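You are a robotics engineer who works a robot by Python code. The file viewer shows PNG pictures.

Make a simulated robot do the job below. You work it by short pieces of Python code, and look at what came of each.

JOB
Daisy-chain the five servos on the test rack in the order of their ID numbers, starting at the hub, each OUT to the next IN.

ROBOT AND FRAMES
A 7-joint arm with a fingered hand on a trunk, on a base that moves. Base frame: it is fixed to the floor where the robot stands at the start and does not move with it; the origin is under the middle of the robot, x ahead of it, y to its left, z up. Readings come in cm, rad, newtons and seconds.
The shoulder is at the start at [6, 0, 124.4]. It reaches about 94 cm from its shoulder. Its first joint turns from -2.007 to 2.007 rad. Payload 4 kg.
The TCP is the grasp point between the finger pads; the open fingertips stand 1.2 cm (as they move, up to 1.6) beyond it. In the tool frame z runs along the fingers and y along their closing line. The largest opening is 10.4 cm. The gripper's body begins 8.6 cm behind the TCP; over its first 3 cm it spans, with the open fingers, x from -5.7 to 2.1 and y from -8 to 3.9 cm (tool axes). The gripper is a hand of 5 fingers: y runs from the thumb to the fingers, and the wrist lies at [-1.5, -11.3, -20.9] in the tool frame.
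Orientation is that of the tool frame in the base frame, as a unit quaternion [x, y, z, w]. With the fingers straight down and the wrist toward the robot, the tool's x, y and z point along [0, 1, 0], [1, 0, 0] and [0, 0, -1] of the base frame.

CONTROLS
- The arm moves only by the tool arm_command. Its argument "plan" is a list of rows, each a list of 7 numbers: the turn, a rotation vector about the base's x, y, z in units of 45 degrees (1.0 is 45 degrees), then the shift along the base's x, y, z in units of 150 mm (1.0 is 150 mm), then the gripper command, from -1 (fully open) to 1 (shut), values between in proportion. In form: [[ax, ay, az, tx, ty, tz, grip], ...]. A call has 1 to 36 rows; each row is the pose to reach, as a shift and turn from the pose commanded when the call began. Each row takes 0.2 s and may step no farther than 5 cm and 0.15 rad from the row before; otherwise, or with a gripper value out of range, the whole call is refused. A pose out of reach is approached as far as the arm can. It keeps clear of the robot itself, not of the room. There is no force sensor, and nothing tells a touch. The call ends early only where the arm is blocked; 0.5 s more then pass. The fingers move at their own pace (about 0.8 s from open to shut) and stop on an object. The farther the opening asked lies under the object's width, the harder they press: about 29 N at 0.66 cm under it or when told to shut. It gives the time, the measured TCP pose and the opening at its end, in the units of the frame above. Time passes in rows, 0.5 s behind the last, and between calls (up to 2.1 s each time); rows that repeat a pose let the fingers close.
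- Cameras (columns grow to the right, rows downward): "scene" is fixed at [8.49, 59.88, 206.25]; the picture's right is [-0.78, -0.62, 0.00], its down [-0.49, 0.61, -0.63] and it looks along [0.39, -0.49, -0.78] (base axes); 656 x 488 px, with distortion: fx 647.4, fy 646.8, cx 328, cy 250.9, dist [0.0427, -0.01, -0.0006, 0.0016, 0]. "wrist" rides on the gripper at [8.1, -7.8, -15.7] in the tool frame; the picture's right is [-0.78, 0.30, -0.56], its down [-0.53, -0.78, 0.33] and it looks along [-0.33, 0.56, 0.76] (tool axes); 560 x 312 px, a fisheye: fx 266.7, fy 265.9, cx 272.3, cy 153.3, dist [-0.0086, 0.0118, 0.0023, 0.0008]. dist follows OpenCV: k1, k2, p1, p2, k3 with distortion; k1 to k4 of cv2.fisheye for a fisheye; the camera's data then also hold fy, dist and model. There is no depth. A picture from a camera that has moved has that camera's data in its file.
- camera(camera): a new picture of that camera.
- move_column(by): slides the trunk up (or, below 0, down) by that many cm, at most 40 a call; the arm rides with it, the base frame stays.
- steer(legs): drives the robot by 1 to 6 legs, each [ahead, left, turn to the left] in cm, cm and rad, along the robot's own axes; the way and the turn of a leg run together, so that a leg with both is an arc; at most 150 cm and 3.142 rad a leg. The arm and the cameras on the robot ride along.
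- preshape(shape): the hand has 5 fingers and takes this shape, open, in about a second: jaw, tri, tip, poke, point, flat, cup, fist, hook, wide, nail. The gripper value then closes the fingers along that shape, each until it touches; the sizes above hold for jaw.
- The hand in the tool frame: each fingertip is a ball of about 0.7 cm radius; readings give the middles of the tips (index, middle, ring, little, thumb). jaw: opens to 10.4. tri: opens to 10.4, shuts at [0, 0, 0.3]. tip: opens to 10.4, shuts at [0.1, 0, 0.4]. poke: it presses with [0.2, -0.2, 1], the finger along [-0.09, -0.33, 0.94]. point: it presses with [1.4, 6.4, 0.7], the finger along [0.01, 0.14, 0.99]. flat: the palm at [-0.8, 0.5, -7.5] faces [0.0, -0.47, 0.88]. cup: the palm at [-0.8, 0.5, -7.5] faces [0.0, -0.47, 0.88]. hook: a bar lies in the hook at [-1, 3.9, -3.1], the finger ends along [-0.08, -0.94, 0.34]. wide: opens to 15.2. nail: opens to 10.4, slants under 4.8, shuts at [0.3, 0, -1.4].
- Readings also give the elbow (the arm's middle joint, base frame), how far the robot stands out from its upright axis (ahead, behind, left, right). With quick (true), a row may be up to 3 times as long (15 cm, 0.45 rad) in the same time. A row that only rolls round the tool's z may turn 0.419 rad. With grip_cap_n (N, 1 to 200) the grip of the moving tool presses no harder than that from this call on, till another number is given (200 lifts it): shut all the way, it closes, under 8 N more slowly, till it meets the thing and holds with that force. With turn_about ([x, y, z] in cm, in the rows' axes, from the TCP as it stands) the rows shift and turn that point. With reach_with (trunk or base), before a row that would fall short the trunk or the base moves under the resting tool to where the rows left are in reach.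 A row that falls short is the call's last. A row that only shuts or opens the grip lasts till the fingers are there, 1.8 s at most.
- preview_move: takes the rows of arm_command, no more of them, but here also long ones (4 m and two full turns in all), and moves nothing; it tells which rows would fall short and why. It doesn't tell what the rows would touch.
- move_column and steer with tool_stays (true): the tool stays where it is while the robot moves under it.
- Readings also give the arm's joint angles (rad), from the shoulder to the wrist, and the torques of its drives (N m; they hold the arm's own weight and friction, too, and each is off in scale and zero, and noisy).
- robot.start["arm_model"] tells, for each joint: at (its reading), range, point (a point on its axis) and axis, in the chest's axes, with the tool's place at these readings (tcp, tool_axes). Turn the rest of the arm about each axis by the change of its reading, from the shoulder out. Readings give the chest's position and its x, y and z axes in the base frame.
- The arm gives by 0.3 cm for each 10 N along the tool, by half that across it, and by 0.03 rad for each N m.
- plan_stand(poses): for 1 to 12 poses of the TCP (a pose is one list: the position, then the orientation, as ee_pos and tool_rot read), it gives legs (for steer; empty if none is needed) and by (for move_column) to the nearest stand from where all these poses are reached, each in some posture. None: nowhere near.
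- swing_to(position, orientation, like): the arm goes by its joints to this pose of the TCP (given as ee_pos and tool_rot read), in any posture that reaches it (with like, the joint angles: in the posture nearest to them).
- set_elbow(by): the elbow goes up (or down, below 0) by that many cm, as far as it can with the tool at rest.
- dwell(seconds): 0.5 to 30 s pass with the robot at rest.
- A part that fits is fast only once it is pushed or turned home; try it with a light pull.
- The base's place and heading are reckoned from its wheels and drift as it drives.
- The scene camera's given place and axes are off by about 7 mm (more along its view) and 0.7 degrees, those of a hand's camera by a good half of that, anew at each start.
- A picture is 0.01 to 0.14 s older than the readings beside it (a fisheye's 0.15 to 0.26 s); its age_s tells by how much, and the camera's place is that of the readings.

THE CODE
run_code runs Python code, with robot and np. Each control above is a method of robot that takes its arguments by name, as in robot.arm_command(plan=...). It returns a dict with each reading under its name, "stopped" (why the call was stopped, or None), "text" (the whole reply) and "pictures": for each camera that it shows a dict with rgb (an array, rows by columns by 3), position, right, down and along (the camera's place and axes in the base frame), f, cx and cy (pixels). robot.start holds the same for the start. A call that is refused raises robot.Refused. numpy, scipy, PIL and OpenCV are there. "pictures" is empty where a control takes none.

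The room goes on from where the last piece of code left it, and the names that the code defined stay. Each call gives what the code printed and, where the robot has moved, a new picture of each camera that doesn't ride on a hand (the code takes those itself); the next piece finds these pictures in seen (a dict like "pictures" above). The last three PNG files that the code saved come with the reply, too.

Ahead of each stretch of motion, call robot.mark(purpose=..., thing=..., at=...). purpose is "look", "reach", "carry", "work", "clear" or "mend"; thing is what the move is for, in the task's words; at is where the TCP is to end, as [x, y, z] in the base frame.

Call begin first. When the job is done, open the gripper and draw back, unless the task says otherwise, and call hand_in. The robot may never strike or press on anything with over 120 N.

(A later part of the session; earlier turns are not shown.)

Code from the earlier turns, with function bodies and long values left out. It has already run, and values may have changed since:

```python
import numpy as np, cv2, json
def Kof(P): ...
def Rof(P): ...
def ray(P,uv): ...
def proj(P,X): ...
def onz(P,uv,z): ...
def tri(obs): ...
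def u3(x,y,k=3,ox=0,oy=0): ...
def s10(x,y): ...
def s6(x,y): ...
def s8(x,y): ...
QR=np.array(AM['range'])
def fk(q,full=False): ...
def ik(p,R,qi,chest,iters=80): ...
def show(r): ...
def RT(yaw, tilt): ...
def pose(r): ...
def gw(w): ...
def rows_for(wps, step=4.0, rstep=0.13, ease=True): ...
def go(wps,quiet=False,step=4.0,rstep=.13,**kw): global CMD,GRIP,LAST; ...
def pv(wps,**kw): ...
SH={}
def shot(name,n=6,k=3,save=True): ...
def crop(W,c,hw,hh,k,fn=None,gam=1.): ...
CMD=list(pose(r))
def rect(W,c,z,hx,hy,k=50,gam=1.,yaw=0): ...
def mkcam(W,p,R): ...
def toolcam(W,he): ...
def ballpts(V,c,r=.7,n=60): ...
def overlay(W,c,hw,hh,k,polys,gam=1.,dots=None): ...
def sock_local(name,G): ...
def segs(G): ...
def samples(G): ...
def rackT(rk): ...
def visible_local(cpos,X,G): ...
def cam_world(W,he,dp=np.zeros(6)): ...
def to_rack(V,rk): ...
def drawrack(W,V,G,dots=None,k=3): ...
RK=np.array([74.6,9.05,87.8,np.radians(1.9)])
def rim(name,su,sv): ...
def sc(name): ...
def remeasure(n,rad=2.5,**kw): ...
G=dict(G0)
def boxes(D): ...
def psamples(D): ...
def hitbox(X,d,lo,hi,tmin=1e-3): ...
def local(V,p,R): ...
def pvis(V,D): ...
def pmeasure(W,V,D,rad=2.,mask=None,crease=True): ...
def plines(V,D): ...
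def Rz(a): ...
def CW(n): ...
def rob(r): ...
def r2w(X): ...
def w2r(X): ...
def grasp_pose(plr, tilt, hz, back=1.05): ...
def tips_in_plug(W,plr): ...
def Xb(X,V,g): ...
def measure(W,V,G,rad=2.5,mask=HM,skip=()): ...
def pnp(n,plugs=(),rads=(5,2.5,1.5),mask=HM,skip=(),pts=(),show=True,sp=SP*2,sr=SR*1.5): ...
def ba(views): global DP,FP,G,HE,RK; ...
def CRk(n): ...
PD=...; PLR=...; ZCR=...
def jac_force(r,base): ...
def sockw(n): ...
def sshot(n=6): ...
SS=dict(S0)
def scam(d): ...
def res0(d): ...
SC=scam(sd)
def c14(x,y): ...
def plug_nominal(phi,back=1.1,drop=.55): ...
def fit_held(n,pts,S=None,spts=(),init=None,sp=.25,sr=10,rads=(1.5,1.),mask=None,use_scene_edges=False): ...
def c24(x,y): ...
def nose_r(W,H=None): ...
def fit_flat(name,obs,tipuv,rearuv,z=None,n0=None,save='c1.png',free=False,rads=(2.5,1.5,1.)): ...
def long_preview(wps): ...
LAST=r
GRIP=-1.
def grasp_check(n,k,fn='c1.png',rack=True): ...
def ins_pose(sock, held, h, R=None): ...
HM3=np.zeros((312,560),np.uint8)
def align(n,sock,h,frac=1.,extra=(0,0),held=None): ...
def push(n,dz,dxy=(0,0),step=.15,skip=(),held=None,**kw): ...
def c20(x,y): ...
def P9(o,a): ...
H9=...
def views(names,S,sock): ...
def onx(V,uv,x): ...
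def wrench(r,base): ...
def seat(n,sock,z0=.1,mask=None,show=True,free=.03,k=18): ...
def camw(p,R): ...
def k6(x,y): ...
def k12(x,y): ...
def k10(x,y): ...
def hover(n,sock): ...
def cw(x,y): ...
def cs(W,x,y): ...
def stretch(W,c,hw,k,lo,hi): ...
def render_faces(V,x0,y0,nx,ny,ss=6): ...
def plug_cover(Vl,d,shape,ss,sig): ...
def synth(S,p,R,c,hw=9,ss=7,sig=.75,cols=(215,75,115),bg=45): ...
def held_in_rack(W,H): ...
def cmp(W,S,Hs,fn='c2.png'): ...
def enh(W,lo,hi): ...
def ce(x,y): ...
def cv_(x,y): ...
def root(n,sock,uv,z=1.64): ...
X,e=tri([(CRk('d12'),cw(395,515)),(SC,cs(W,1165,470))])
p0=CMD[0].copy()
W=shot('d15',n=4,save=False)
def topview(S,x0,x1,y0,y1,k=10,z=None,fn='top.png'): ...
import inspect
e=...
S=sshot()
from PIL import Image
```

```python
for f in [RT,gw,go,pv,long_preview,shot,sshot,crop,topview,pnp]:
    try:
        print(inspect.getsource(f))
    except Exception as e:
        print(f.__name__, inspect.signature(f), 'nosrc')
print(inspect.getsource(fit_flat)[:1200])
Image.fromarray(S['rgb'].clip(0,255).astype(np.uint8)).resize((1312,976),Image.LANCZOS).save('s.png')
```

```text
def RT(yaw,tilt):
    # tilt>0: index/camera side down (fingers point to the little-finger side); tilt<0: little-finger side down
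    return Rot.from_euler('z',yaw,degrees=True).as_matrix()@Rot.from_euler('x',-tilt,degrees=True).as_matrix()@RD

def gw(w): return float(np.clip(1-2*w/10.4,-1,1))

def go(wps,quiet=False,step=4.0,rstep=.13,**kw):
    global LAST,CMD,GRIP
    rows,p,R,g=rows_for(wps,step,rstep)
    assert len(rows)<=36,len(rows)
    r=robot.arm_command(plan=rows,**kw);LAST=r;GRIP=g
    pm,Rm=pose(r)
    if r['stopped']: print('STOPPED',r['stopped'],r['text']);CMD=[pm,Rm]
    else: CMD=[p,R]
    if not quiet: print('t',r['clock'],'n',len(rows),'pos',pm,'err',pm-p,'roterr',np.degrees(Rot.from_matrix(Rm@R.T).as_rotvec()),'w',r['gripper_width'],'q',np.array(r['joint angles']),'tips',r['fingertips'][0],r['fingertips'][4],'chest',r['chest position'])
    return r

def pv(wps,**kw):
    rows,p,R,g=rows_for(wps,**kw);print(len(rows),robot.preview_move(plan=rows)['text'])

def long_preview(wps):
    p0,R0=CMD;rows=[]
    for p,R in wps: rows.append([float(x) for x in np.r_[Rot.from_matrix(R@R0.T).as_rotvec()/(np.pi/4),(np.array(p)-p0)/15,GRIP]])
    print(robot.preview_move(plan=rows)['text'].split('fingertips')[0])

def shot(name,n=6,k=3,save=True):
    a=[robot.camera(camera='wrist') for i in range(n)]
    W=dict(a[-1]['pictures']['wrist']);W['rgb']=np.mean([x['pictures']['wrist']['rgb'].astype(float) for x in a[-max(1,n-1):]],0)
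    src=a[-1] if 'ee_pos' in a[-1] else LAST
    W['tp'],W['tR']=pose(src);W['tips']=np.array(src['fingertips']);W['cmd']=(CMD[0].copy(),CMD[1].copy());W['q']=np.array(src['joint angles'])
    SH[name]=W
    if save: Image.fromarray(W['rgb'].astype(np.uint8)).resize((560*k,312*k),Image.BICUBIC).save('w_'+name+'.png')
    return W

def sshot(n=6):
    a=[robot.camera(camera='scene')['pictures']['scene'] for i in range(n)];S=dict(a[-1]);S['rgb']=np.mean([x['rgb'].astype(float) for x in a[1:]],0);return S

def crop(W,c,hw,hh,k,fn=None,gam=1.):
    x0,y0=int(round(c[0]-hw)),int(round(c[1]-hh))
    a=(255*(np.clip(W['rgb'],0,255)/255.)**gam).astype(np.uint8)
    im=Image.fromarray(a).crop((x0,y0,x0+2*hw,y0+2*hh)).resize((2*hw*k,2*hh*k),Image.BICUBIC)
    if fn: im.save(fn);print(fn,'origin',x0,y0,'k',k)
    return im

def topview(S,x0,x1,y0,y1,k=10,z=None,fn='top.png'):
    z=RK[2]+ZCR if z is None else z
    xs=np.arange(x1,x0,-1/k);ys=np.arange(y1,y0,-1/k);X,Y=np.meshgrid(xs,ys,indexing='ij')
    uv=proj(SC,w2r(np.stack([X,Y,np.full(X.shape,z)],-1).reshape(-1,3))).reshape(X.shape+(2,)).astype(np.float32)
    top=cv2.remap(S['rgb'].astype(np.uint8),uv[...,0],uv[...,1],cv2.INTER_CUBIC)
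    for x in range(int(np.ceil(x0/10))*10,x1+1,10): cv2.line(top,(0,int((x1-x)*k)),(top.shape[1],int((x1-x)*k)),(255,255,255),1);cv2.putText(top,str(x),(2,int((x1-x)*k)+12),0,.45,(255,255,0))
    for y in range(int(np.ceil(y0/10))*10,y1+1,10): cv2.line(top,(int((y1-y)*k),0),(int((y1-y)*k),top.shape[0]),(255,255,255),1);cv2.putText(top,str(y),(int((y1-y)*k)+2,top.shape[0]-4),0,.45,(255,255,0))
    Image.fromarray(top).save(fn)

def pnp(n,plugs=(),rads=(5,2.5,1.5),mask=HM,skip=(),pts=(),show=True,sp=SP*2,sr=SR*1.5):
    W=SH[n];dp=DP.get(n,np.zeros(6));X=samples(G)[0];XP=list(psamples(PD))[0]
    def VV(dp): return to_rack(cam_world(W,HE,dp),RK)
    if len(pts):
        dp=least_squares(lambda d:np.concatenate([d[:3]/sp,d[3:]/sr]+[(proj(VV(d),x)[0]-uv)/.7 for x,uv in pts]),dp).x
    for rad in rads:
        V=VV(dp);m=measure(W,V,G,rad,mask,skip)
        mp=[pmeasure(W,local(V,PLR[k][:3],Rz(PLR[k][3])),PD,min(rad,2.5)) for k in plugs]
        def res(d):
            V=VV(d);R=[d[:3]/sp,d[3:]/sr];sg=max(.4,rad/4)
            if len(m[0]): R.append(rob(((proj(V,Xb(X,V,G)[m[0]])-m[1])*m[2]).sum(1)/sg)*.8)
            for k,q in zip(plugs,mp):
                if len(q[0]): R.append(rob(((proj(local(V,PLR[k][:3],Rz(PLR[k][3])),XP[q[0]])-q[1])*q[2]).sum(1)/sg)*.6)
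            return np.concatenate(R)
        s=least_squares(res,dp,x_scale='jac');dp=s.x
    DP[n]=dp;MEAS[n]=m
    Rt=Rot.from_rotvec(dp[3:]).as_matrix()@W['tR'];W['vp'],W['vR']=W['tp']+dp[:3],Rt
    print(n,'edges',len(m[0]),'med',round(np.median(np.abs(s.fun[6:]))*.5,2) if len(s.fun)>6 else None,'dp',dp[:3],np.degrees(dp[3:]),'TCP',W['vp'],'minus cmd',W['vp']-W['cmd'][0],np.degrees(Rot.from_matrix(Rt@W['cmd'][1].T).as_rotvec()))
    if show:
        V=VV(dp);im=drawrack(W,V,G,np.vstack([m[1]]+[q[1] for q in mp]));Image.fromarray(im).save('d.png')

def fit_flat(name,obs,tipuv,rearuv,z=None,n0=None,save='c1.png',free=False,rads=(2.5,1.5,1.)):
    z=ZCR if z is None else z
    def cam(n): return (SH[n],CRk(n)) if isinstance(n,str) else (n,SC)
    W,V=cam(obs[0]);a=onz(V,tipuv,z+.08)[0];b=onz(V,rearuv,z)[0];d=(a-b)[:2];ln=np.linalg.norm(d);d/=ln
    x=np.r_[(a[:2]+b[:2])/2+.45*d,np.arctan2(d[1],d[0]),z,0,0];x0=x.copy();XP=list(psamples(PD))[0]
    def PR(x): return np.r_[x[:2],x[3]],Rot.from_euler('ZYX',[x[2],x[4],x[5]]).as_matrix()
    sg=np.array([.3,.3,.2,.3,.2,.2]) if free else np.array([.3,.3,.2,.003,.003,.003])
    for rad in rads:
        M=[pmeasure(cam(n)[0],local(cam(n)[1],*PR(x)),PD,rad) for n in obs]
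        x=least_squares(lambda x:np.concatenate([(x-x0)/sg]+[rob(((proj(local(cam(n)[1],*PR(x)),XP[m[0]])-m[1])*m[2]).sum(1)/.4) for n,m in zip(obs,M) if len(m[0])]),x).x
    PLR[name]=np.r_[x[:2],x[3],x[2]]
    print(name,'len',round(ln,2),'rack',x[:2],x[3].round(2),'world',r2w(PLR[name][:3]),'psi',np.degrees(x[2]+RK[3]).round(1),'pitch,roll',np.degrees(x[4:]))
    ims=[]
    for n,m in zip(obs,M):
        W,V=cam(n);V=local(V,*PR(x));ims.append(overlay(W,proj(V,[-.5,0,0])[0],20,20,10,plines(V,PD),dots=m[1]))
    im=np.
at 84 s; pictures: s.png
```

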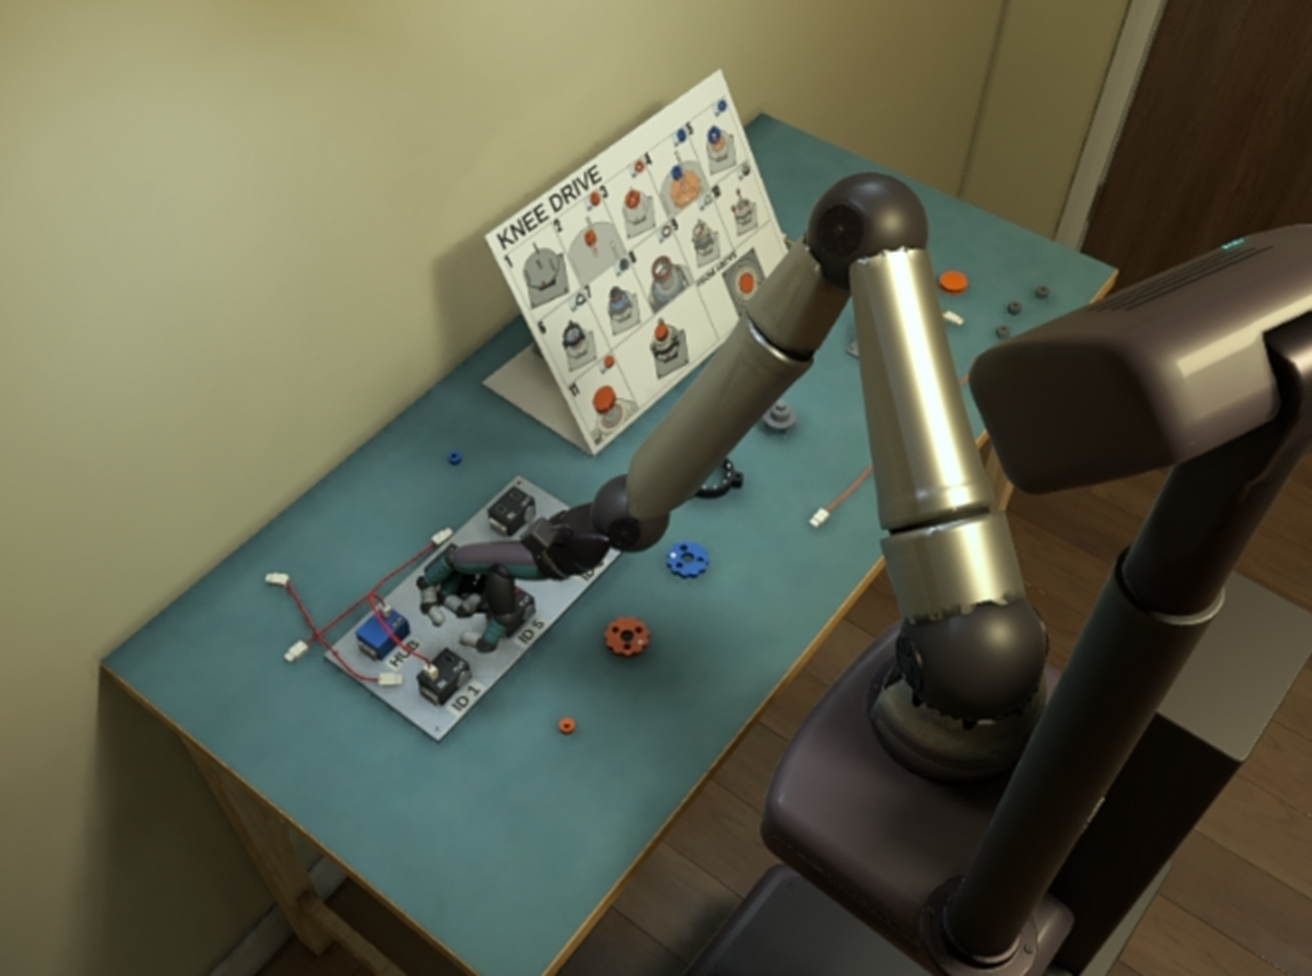

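```python
topview(SS,38,104,-88,42,k=10,fn='top.png')
Image.fromarray(SS['rgb'].clip(0,255).astype(np.uint8)).resize((1312,976),Image.LANCZOS).save('s0.png')
print(LAST['text'])
print(QR, PLR.keys(), PD)
```

```text
clock: 84.4
ee_pos: [68.24, 18.34, 94.04]
tool_rot: [0.642, 0.664, 0.263, -0.278]
gripper_width: 2.49
shape: nail
fingertips: [[0.23, 1.88, -1.36], [-0.97, -0.38, -4.76], [-2.57, -0.7, -5.56], [-3.59, -0.79, -6.1], [0.22, -1.99, -1.55]]
joint angles: [0.597, 0.986, 0.761, 2.075, -0.6, -0.37, 0.572]
joint torques: [0.31, -16.1, 3.44, -2.37, -0.37, -1.19, -0.03]
elbow: [47.12, -16.34, 136.14]
joints allow a turn about the tool's z of: [3.665, -0.349]
trunk travel left (down, up): [-74.4, 24.6]
robot x, y, heading: [16.89, -0.24, 0.007]
stands out: [57.6, 27.6, 27.6, 27.6]
chest position: [17.14, 0.02, 116.37]
chest axes: [[1.0, -0.0005, -0.0016], [0.0005, 1.0, -0.0003], [0.0016, 0.0003, 1.0]]
[[-1.95  1.95]
 [-0.31  2.71]
 [-2.57  2.57]
 [ 0.03  2.65]
 [-2.86  2.86]
 [-2.01  2.01]
 [-3.    3.  ]] dict_keys(['B1', 'A1', 'A2', 'B2', 'C1', 'C2']) {'L': np.float64(1.64213206217149), 'w': np.float64(0.6140162729617583), 'h': np.float64(0.3303071653486986), 'nl': np.float64(0.7315843496844958), 'nw': np.float64(0.47752892637030997), 'nh': np.float64(0.18797225750237115)}
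at 84 s; pictures: top.png, s0.png
```

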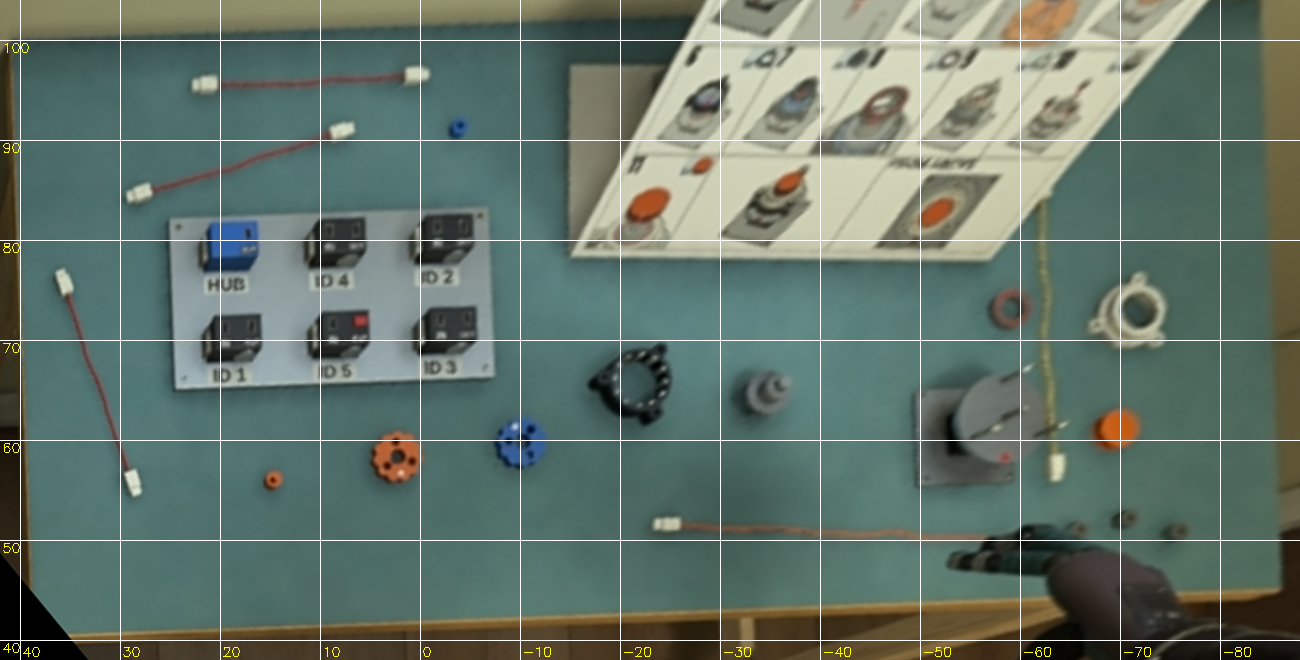

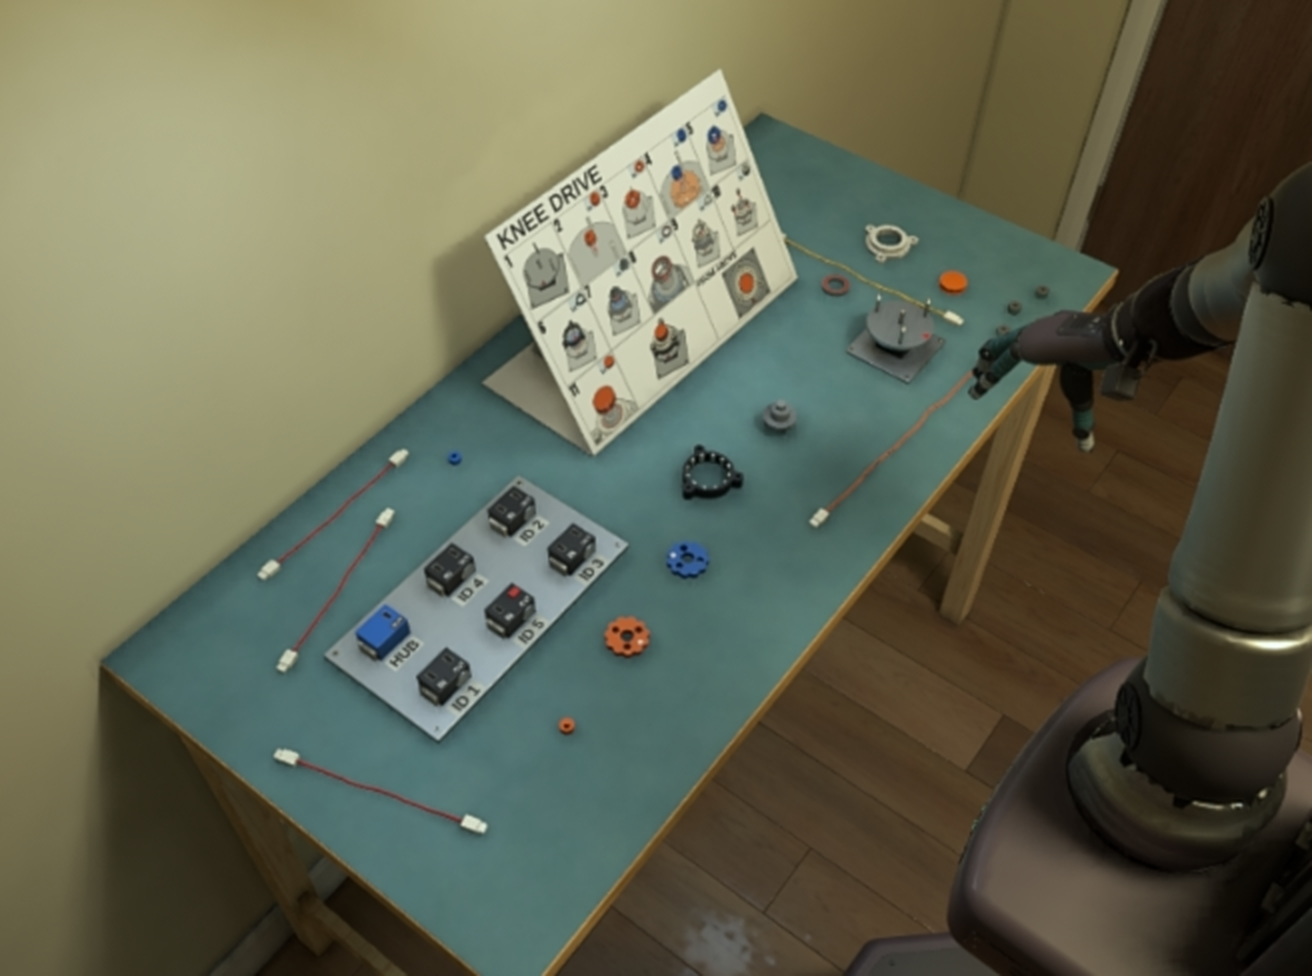

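```python
c=proj(SC,w2r(np.array([51.6,-24.6,85.4])))[0];print(c)
crop(S,c,16,16,24,'c0.png',gam=.8)
for name,yaws in (('pos',np.linspace(2,178,9)),('neg',np.linspace(2,-182,9))):
    wps=[]
    for i,y in enumerate(yaws):
        s=i/8
        p=np.array([66,16,100])*(1-s)+np.array([51.6,-26,92])*s+[0,0,6*np.sin(np.pi*s)]
        wps.append((p,RT(y,-45+88*s)))
    wps.append((np.array([51.6,-26,85]),wps[-1][1]))
    print(name);long_preview(wps)
    q=np.array(LAST['joint angles']);ch=np.array(LAST['chest position'])
    for p,R in wps:
        q,e,er=ik(p,R,q,ch);print(q.round(2),round(e,2),round(er,3))
```

```text
[409.01 258.53]
c0.png origin 393 243 k 24
pos
every row is in reach

[ 0.8   0.83  0.93  2.18 -0.71 -0.26  0.71] 0.0 0.0
[ 1.12  1.08  1.29  2.04 -0.58  0.36  0.05] 0.0 0.0
[ 1.13  0.92  1.21  1.93 -0.17  0.66 -0.7 ] 0.0 0.0
[ 1.12  0.77  1.07  1.88  0.02  0.87 -1.3 ] 0.0 0.0
[ 1.22  0.79  1.1   1.87 -0.07  1.02 -1.74] 0.0 0.0
[ 1.4   0.99  1.24  1.84 -0.33  1.2  -2.07] 0.0 0.0
[ 1.5   1.24  1.34  1.73 -0.55  1.48 -2.45] 0.0 0.0
[ 1.49  1.41  1.33  1.54 -0.7   1.78 -2.92] 0.0 0.0
[ 1.42  1.69  1.5   1.23 -1.    1.98 -2.97] 5.38 0.452
[ 1.41  1.82  1.47  1.17 -1.16  1.98 -2.97] 4.1 0.494
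neg
would fall short: row 9, 10 (row 9: joint 6, 7 at its end (1 is at the shoulder); short by 0.9 cm and 0.733 rad; another posture of the arm reaches the last pose; with reach_with the robot looks for a place from which the rows are in reach)

[ 0.8   0.83  0.93  2.18 -0.71 -0.26  0.71] 0.0 0.0
[ 0.44  0.39  0.59  2.38  0.06 -0.4   0.53] 0.0 0.0
[-0.16  0.2   0.11  2.39  1.28 -0.4  -0.24] 0.0 0.0
[ 0.13  0.25  0.46  2.27  1.94 -0.8  -0.65] 0.0 0.0
[ 0.53  0.47  0.84  2.09  2.09 -1.24 -0.64] 0.0 0.0
[ 0.66  0.65  0.81  1.9   2.24 -1.48 -0.63] 0.0 0.0
[ 0.82  0.84  0.77  1.7   2.38 -1.64 -0.62] 0.0 0.0
[ 1.04  1.06  0.8   1.49  2.47 -1.78 -0.59] 0.0 0.0
[ 1.28  1.31  0.92  1.26  2.52 -1.91 -0.51] 0.0 0.0
[ 1.27  1.47  0.91  1.19  2.42 -1.85 -0.52] 0.0 0.0
at 84 s; pictures: scene, c0.png
```

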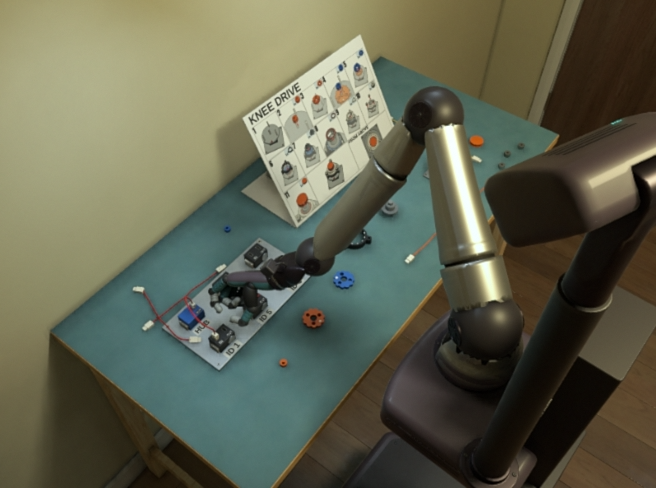

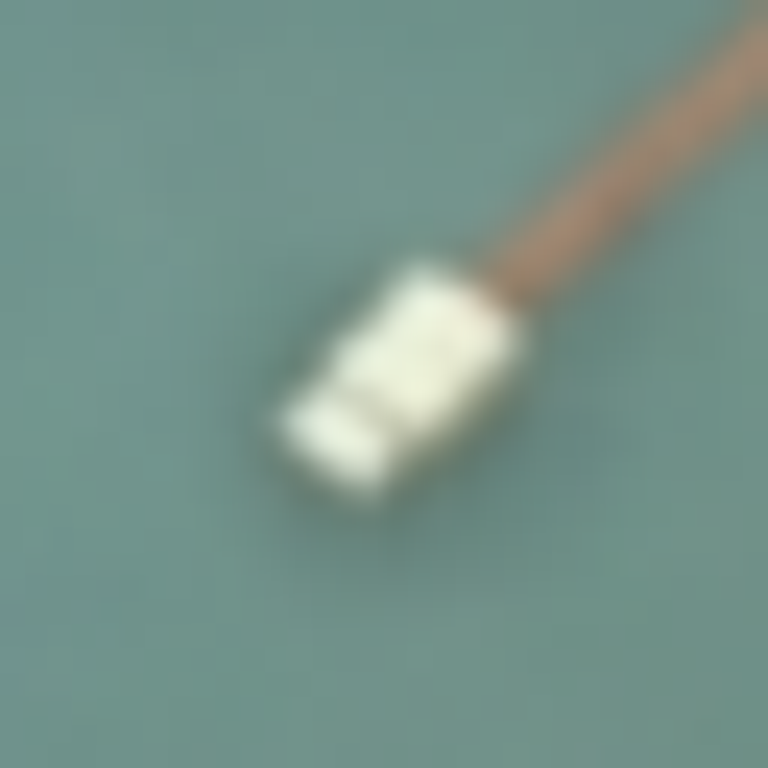

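```python
fit_flat('O1',[S],u3(325,455,24,393,243),u3(480,300,24,393,243))
pg,Rg=grasp_pose(PLR['O1'],43,.5);print(pg,camw(pg,Rg))
psi=np.degrees(PLR['O1'][3]+RK[3])
def pathA(extra=0,tilt=43):
    wps=[]
    for i,y in enumerate(np.linspace(2,psi+90,9)):
        s=i/8
        p=np.array([66,16,100])*(1-s)+(pg+[0,0,5])*s+[0,0,6*np.sin(np.pi*s)]
        wps.append((p,RT(y,-45+(45+tilt)*s)))
    wps.append((pg,wps[-1][1]));wps.append((pg,RT(psi+90+extra,tilt)))
    return wps
for ex in(0,5,10,15,20,30): print(ex,end=' ');long_preview(pathA(ex))
r=robot.preview_move(plan=[[0,0,0,0,0,0.1,GRIP]]);print(r.keys())
# self-motion manifold at the grasp
rng=np.random.default_rng(0);ch=np.array(LAST['chest position']);sol=[]
for i in range(200):
    q,e,er=ik(pg,Rg,rng.uniform(QR[:,0],QR[:,1]),ch)
    if e<.05 and er<.005: sol.append(q)
sol=np.array(sol)
for q in sol[np.argsort(sol[:,6])][::max(1,len(sol)//25)]: print(q.round(2),(fk(q,True)[2][3]+ch).round(0))
```

```text
O1 len 2.6 rack [-24.18 -32.23] -3.3 world [ 51.52 -24.12  85.4 ] psi 93.1 pitch,roll [-0.01 -0.02]
[ 51.52 -24.    84.72] [ 60.48 -40.62  91.17]
0 every row is in reach

5 every row is in reach

10 every row is in reach

15 every row is in reach

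20 every row is in reach

30 every row is in reach

dict_keys(['stopped', 'text', 'every row is in reach', 'fingertips at the last pose, as now bent (base frame)', 'pictures'])
[ 0.19  1.53 -1.02  1.25 -2.37 -1.84 -1.61] [ 57.  -7. 118.]
[ 0.2   1.51 -0.99  1.25 -2.4  -1.83 -1.59] [ 57.  -7. 119.]
[ 0.2   1.51 -0.98  1.25 -2.4  -1.82 -1.59] [ 57.  -7. 119.]
[ 0.2   1.5  -0.98  1.25 -2.4  -1.82 -1.59] [ 57.  -7. 119.]
[ 0.2   1.5  -0.98  1.25 -2.41 -1.82 -1.59] [ 57.  -7. 119.]
[ 0.21  1.5  -0.98  1.25 -2.41 -1.82 -1.59] [ 57.  -7. 119.]
[ 0.21  1.5  -0.98  1.25 -2.41 -1.82 -1.59] [ 57.  -7. 119.]
[ 0.21  1.5  -0.97  1.25 -2.41 -1.82 -1.59] [ 57.  -7. 119.]
[ 0.21  1.5  -0.97  1.25 -2.41 -1.82 -1.58] [ 57.  -7. 119.]
[ 1.22  1.44  0.87  1.25  2.42 -1.81 -0.55] [ 35. -32. 121.]
[ 1.22  1.44  0.87  1.25  2.42 -1.82 -0.54] [ 35. -33. 121.]
[ 1.22  1.44  0.87  1.25  2.42 -1.82 -0.54] [ 35. -33. 121.]
[ 1.22  1.45  0.88  1.25  2.41 -1.82 -0.54] [ 35. -33. 121.]
[ 1.23  1.45  0.88  1.25  2.41 -1.82 -0.54] [ 35. -33. 121.]
[ 1.23  1.45  0.89  1.25  2.41 -1.82 -0.54] [ 35. -33. 121.]
[ 1.23  1.45  0.89  1.25  2.4  -1.82 -0.53] [ 35. -33. 121.]
[ 0.37  1.34 -0.63  1.25  0.45  1.69  1.75] [ 55. -12. 125.]
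[ 0.38  1.33 -0.61  1.25  0.43  1.69  1.76] [ 55. -13. 125.]
[ 0.39  1.32 -0.59  1.25  0.41  1.68  1.77] [ 54. -13. 125.]
[ 0.4   1.32 -0.58  1.25  0.41  1.68  1.78] [ 54. -13. 125.]
[ 0.4   1.31 -0.57  1.25  0.4   1.68  1.78] [ 54. -13. 125.]
[ 0.41  1.31 -0.55  1.25  0.39  1.67  1.79] [ 54. -13. 126.]
[ 0.42  1.3  -0.54  1.25  0.38  1.67  1.8 ] [ 54. -14. 126.]
[ 0.44  1.29 -0.49  1.25  0.34  1.66  1.83] [ 53. -14. 126.]
[ 0.49  1.27 -0.41  1.25  0.28  1.64  1.87] [ 53. -16. 127.]
[ 0.51  1.26 -0.37  1.25  0.24  1.64  1.9 ] [ 52. -16. 127.]
[ 0.56  1.24 -0.3   1.25  0.19  1.63  1.94] [ 51. -17. 128.]
at 84 s; pictures: scene, c1.png
```

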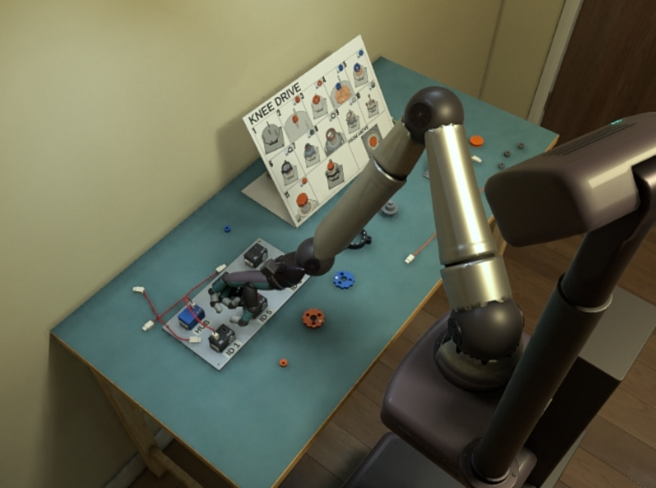

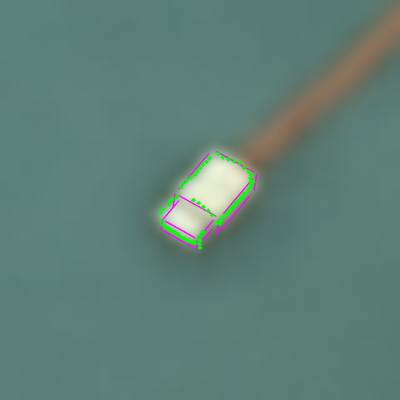

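```python
ph=pg+[0,-1.,4.5]
def outA():
    wps=[(np.array([67.,16,97]),RT(8,-42),gw(2.3))]
    for i in range(1,9):
        s=i/8
        p=np.array([67,16,97])*(1-s)+ph*s+[0,0,6*np.sin(np.pi*s)]
        wps.append((p,RT(8+(psi+90-8)*s,-42+(42+43)*s),gw(2.3)))
    return wps
pv(outA(),rstep=.148,step=4.5)
back=[(pg,Rg),(pg+[0,0,3.2],Rg)]
for i in range(1,9):
    s=i/8
    back.append((pg+[0,0,3.2]+np.array([0,52*s,9*min(1,2*s)]),RT((psi+90)*(1-s)+2*s,43-90*s)))
back.append((np.array([69.6,17,92]),RT(2,-47)))
long_preview([x[:2] for x in outA()]+back)
```

```text
25 would fall short: row 25 (row 25: joint 7 at its end (1 is at the shoulder); short by 0.5 cm and 1.449 rad; another posture of the arm reaches the last pose; with reach_with the robot looks for a place from which the rows are in reach)
fingertips at the last pose, as now bent (base frame): [[49.6, -26.2, 89.9], [52.0, -27.6, 93.2], [52.3, -26.9, 94.8], [52.3, -26.5, 96.1], [53.5, -26.0, 90.0]]
every row is in reach
at 84 s; pictures: scene
```

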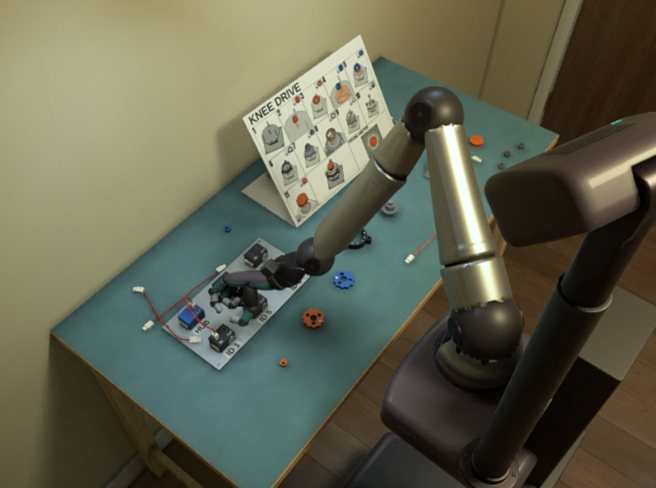

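```python
print(list(SH.keys()))
W0=robot.start['pictures'].get('wrist');print(None if W0 is None else {k:v for k,v in W0.items() if k!='rgb'})
if W0 is not None: Image.fromarray(W0['rgb']).resize((1680,936),Image.BICUBIC).save('w0.png')
crop(SS,(465,165),60,45,11,'c0.png',gam=.8)
crop(S,(465,165),60,45,11,'c1.png',gam=.8)
```

```text
['a0', 'a1', 'a2', 'a3', 'a4', 'a5', 'a6', 'a7', 'b1', 'b2', 'b3', 'b4', 'b5', 'b6', 'b7', 'b8', 'c1', 'c2', 'c3', 'c4', 'c5', 'c6', 'c7', 'c8', 'c9', 'c10', 'c11', 'c12', 'c13', 'c14', 'd1', 'd2', 'd3', 'd4', 'd5', 'd6', 'd6b', 'd7', 'd8', 'd9', 'd10', 'd11', 'd12', 'd13', 'd14', 'd15']
{'position': array([ 25.97, -23.  , 126.37]), 'right': array([ 0.3 , -0.78,  0.56]), 'down': array([-0.78, -0.53, -0.33]), 'along': array([ 0.56, -0.33, -0.76]), 'f': 266.7, 'cx': 272.3, 'cy': 153.3, 'fy': 265.9, 'dist': array([-0.01,  0.01,  0.  ,  0.  ]), 'model': 'fisheye', 'age_s': 0.176}
c0.png origin 405 120 k 11
c1.png origin 405 120 k 11
at 84 s; pictures: w0.png, c0.png, c1.png
```

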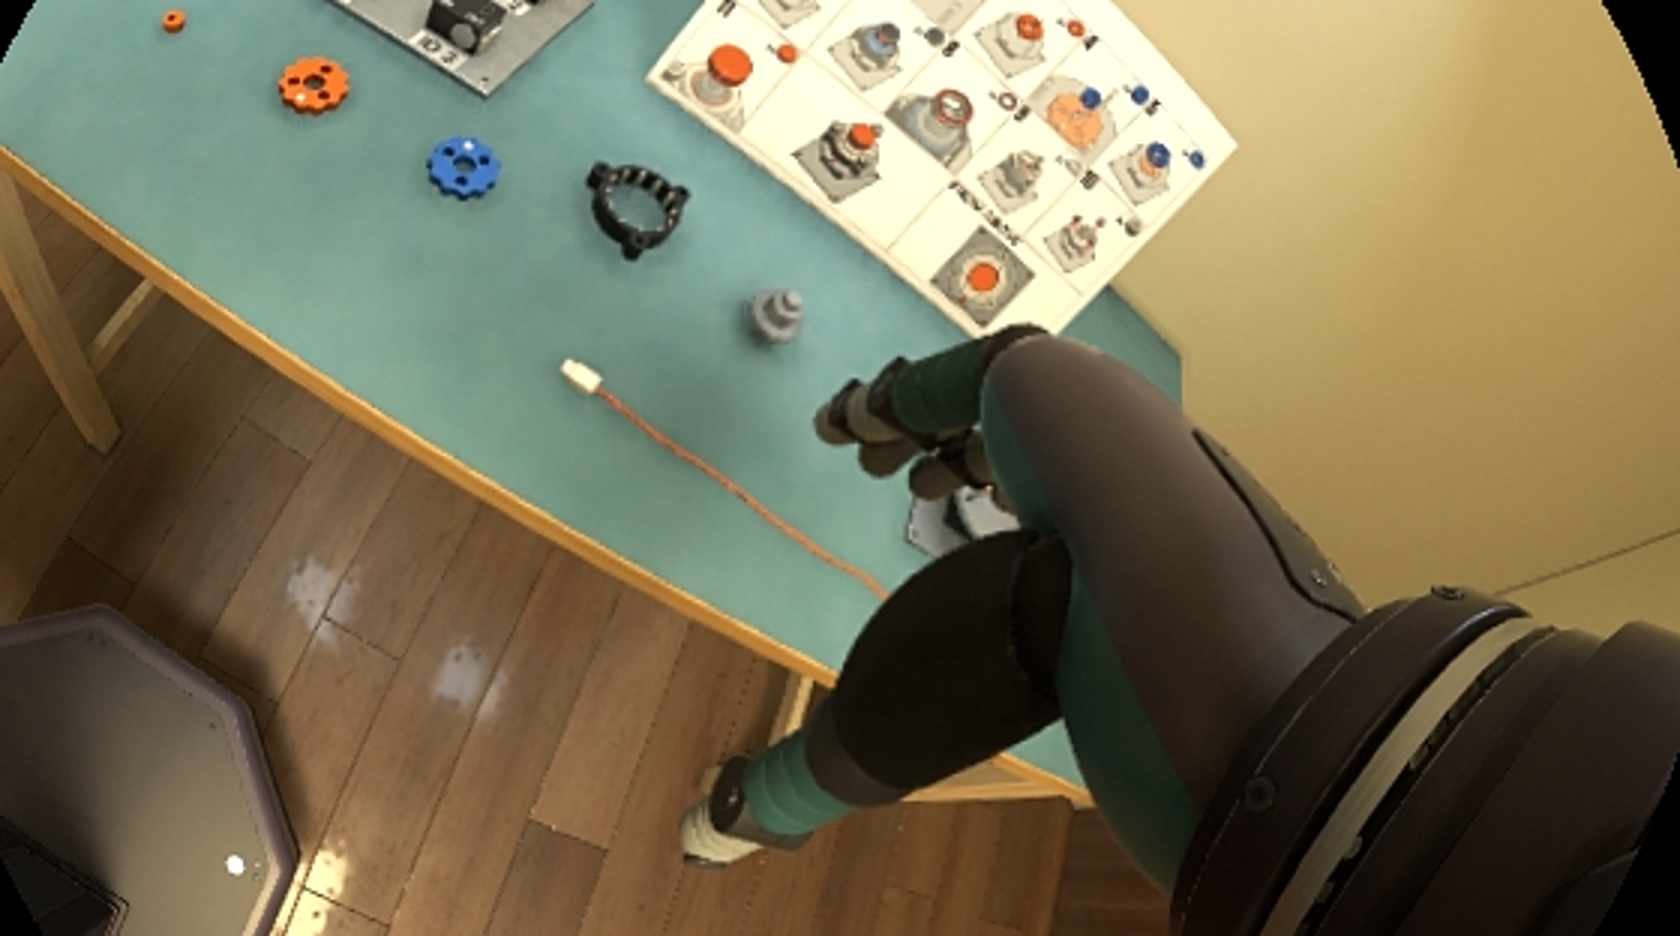

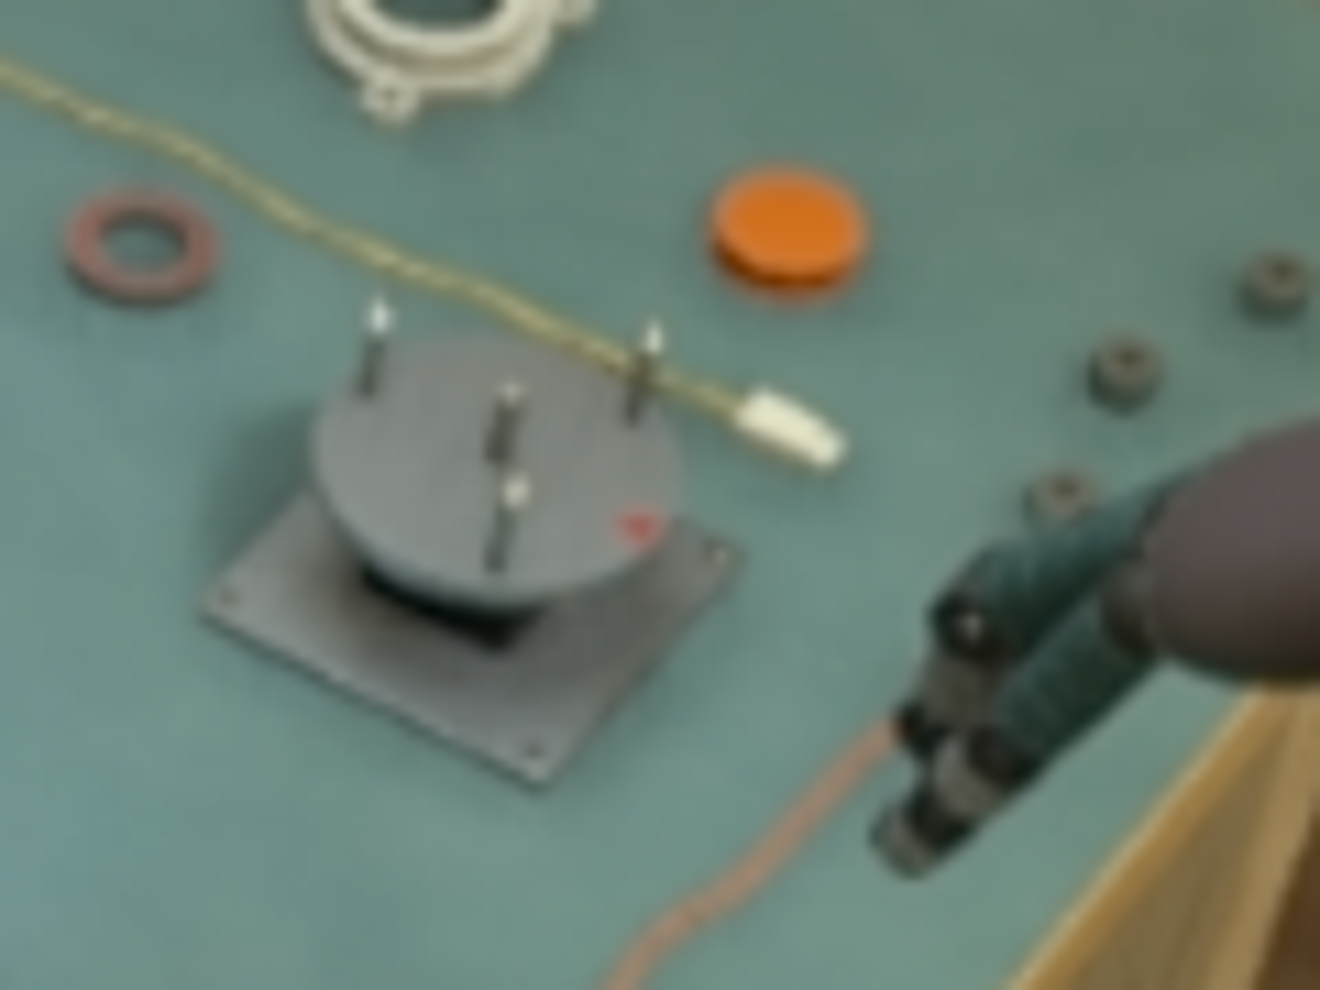

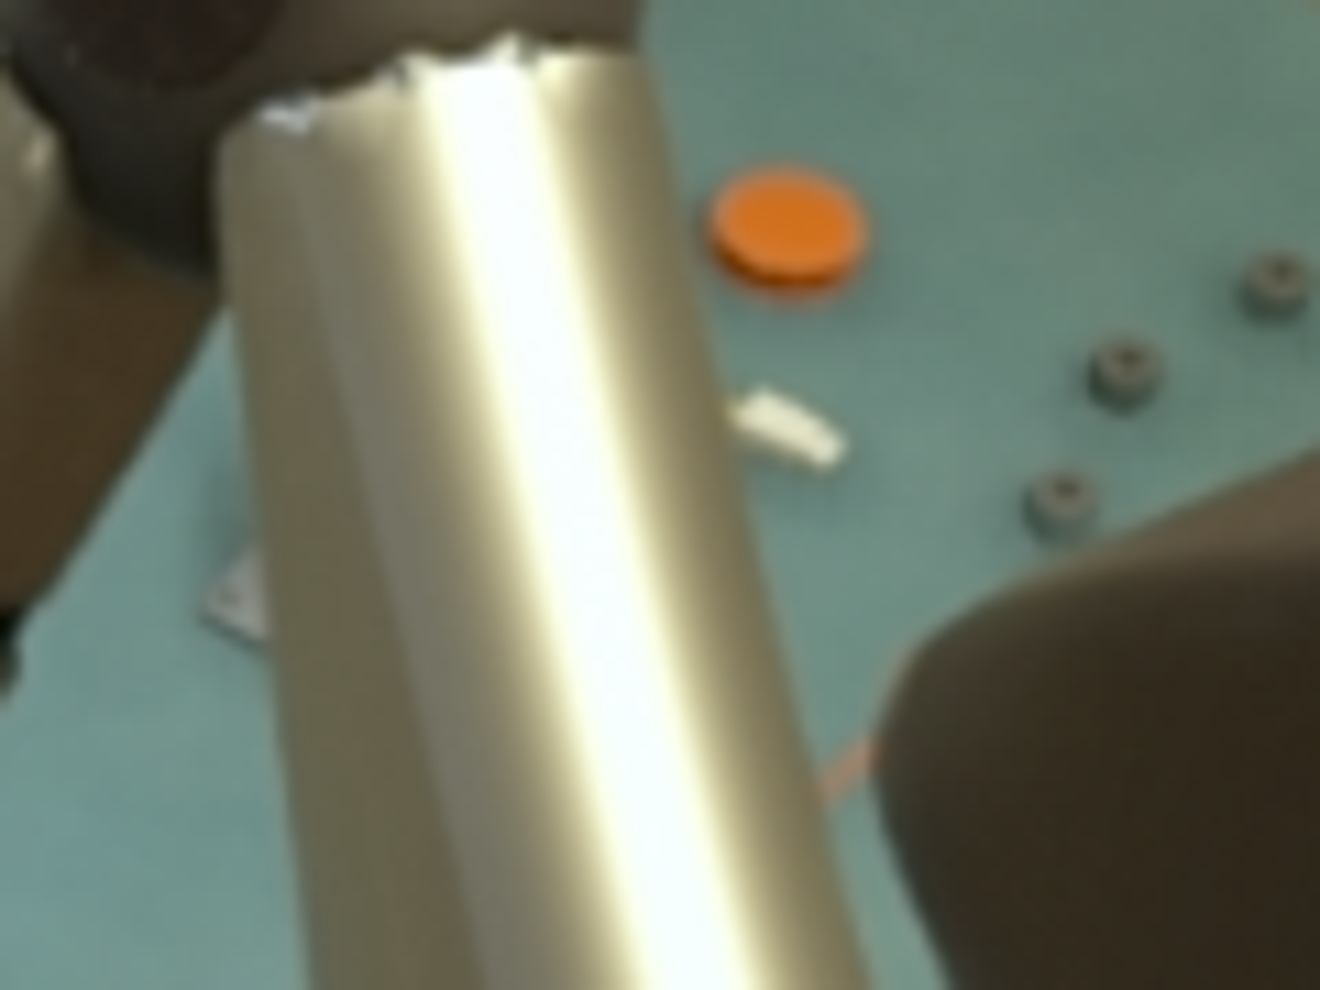

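```python
W=shot('e0');pnp('e0',mask=HM3,show=False)
a=np.array(crop(S,(225,300),40,35,10,gam=.55));b=np.array(crop(W,(290,190),70,58,6,gam=.6))
Image.fromarray(a).save('c0.png');Image.fromarray(b).save('c1.png');print(185,265,10,'|',220,132,6)
```

```text
e0 edges 85 med 0.1 dp [ 0.12  0.12 -0.14] [ 0.06 -0.01  0.02] TCP [68.36 18.46 93.9 ] minus cmd [-0.06  0.14 -0.25] [ 0.05  0.43 -0.07]
185 265 10 | 220 132 6
at 84 s; pictures: w_e0.png, c0.png, c1.png
```

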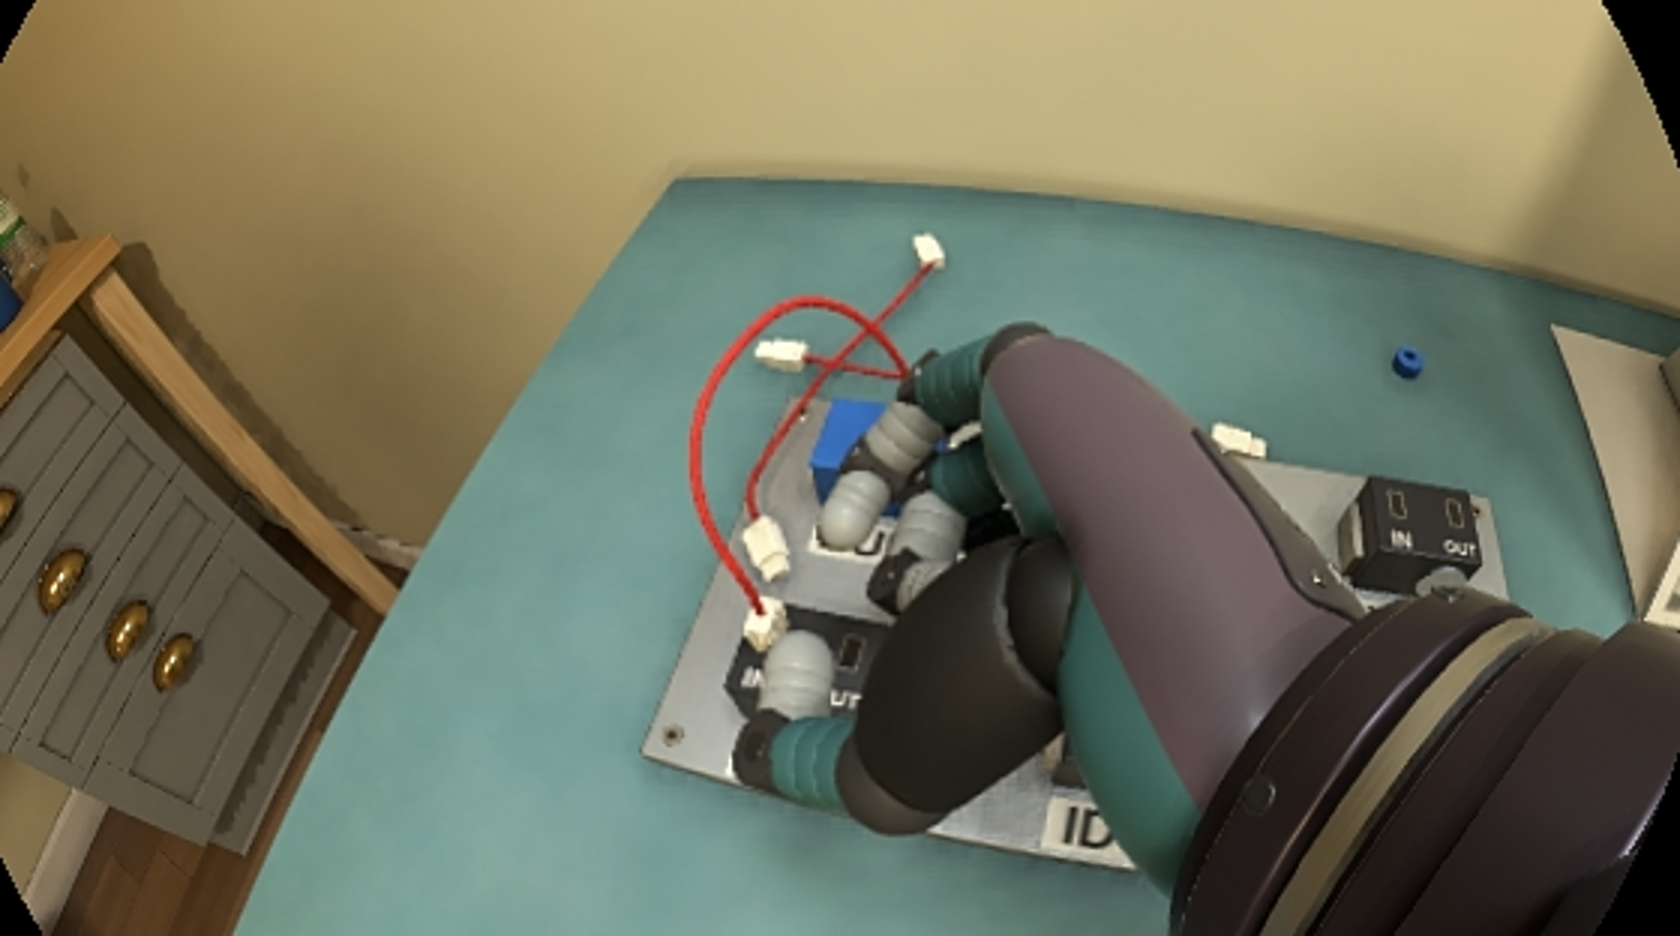

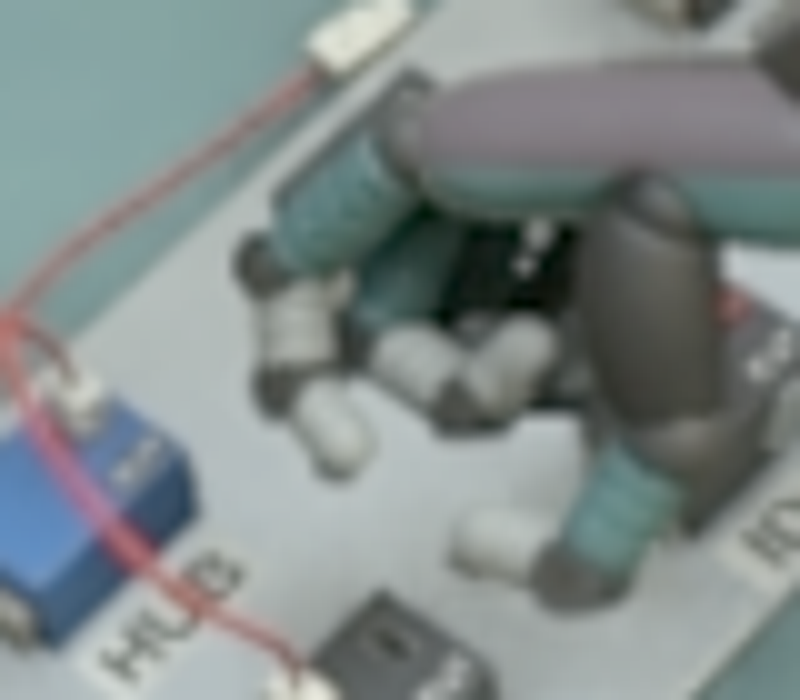

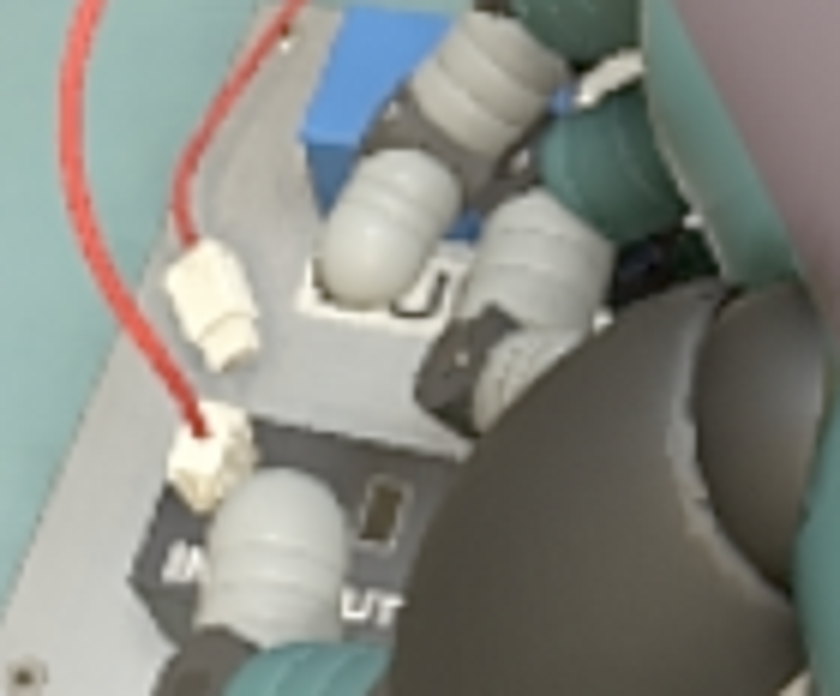

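```python
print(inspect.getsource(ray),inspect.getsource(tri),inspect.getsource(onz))
W=SH['e0']
def s_tool(uv,x0):
    a=r2w(onz(SC,uv,0)[0]);b=r2w(onz(SC,uv,10)[0]);a=(a-W['vp'])@W['vR'];b=(b-W['vp'])@W['vR']
    t=(x0-a[0])/(b[0]-a[0]);return a+t*(b-a)
for nm,xy,x0 in [('tip',(338,445),.23),('DIP',(280,390),.5),('PIP',(268,265),.8),('MCP',(410,140),1.1),('mPIP',(355,335),-1),('mDIP',(455,410),-1),('ttip',(480,542),.22),('tIP',(575,575),.1),('tMCP',(700,470),0)]:
    print(nm,s_tool(u3(*xy,10,185,265),x0))
# jig
for z in(3,4,5):
    print(z,[r2w(onz(SC,u3(x,y,11,405,120),ZCR-.33+z)[0])[:2].round(1) for x,y in[(498,462),(640,527),(500,568),(635,422),(368,395)]])
print('plate',[r2w(onz(SC,u3(x,y,11,405,120),ZCR)[0])[:2].round(1) for x,y in[(200,608),(540,785),(742,555)]])
```

```text
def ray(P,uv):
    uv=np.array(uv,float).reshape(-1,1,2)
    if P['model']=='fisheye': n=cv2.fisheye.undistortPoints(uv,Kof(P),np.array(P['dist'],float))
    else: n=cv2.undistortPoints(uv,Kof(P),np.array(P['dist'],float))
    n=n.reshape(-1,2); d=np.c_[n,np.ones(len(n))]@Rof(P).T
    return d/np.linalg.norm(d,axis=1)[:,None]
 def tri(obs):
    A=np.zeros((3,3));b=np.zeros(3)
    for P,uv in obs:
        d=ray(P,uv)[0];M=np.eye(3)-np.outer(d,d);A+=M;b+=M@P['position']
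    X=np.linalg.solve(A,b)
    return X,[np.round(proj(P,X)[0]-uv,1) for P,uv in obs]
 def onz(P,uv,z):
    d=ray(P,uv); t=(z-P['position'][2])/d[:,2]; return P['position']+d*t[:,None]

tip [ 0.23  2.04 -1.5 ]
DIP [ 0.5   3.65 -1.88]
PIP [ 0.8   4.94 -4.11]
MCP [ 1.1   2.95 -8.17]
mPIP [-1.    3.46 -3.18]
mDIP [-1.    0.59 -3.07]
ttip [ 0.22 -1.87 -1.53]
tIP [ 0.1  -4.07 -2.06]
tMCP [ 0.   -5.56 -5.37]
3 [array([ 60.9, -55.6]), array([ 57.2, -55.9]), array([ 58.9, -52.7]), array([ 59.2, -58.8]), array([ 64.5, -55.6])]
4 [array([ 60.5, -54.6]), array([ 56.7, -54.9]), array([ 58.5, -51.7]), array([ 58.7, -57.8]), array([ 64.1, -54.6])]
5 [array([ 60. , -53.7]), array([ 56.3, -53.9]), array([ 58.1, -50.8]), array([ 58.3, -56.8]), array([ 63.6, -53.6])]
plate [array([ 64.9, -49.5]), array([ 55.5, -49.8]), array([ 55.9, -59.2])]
at 84 s; pictures: none, as the robot has not moved
```

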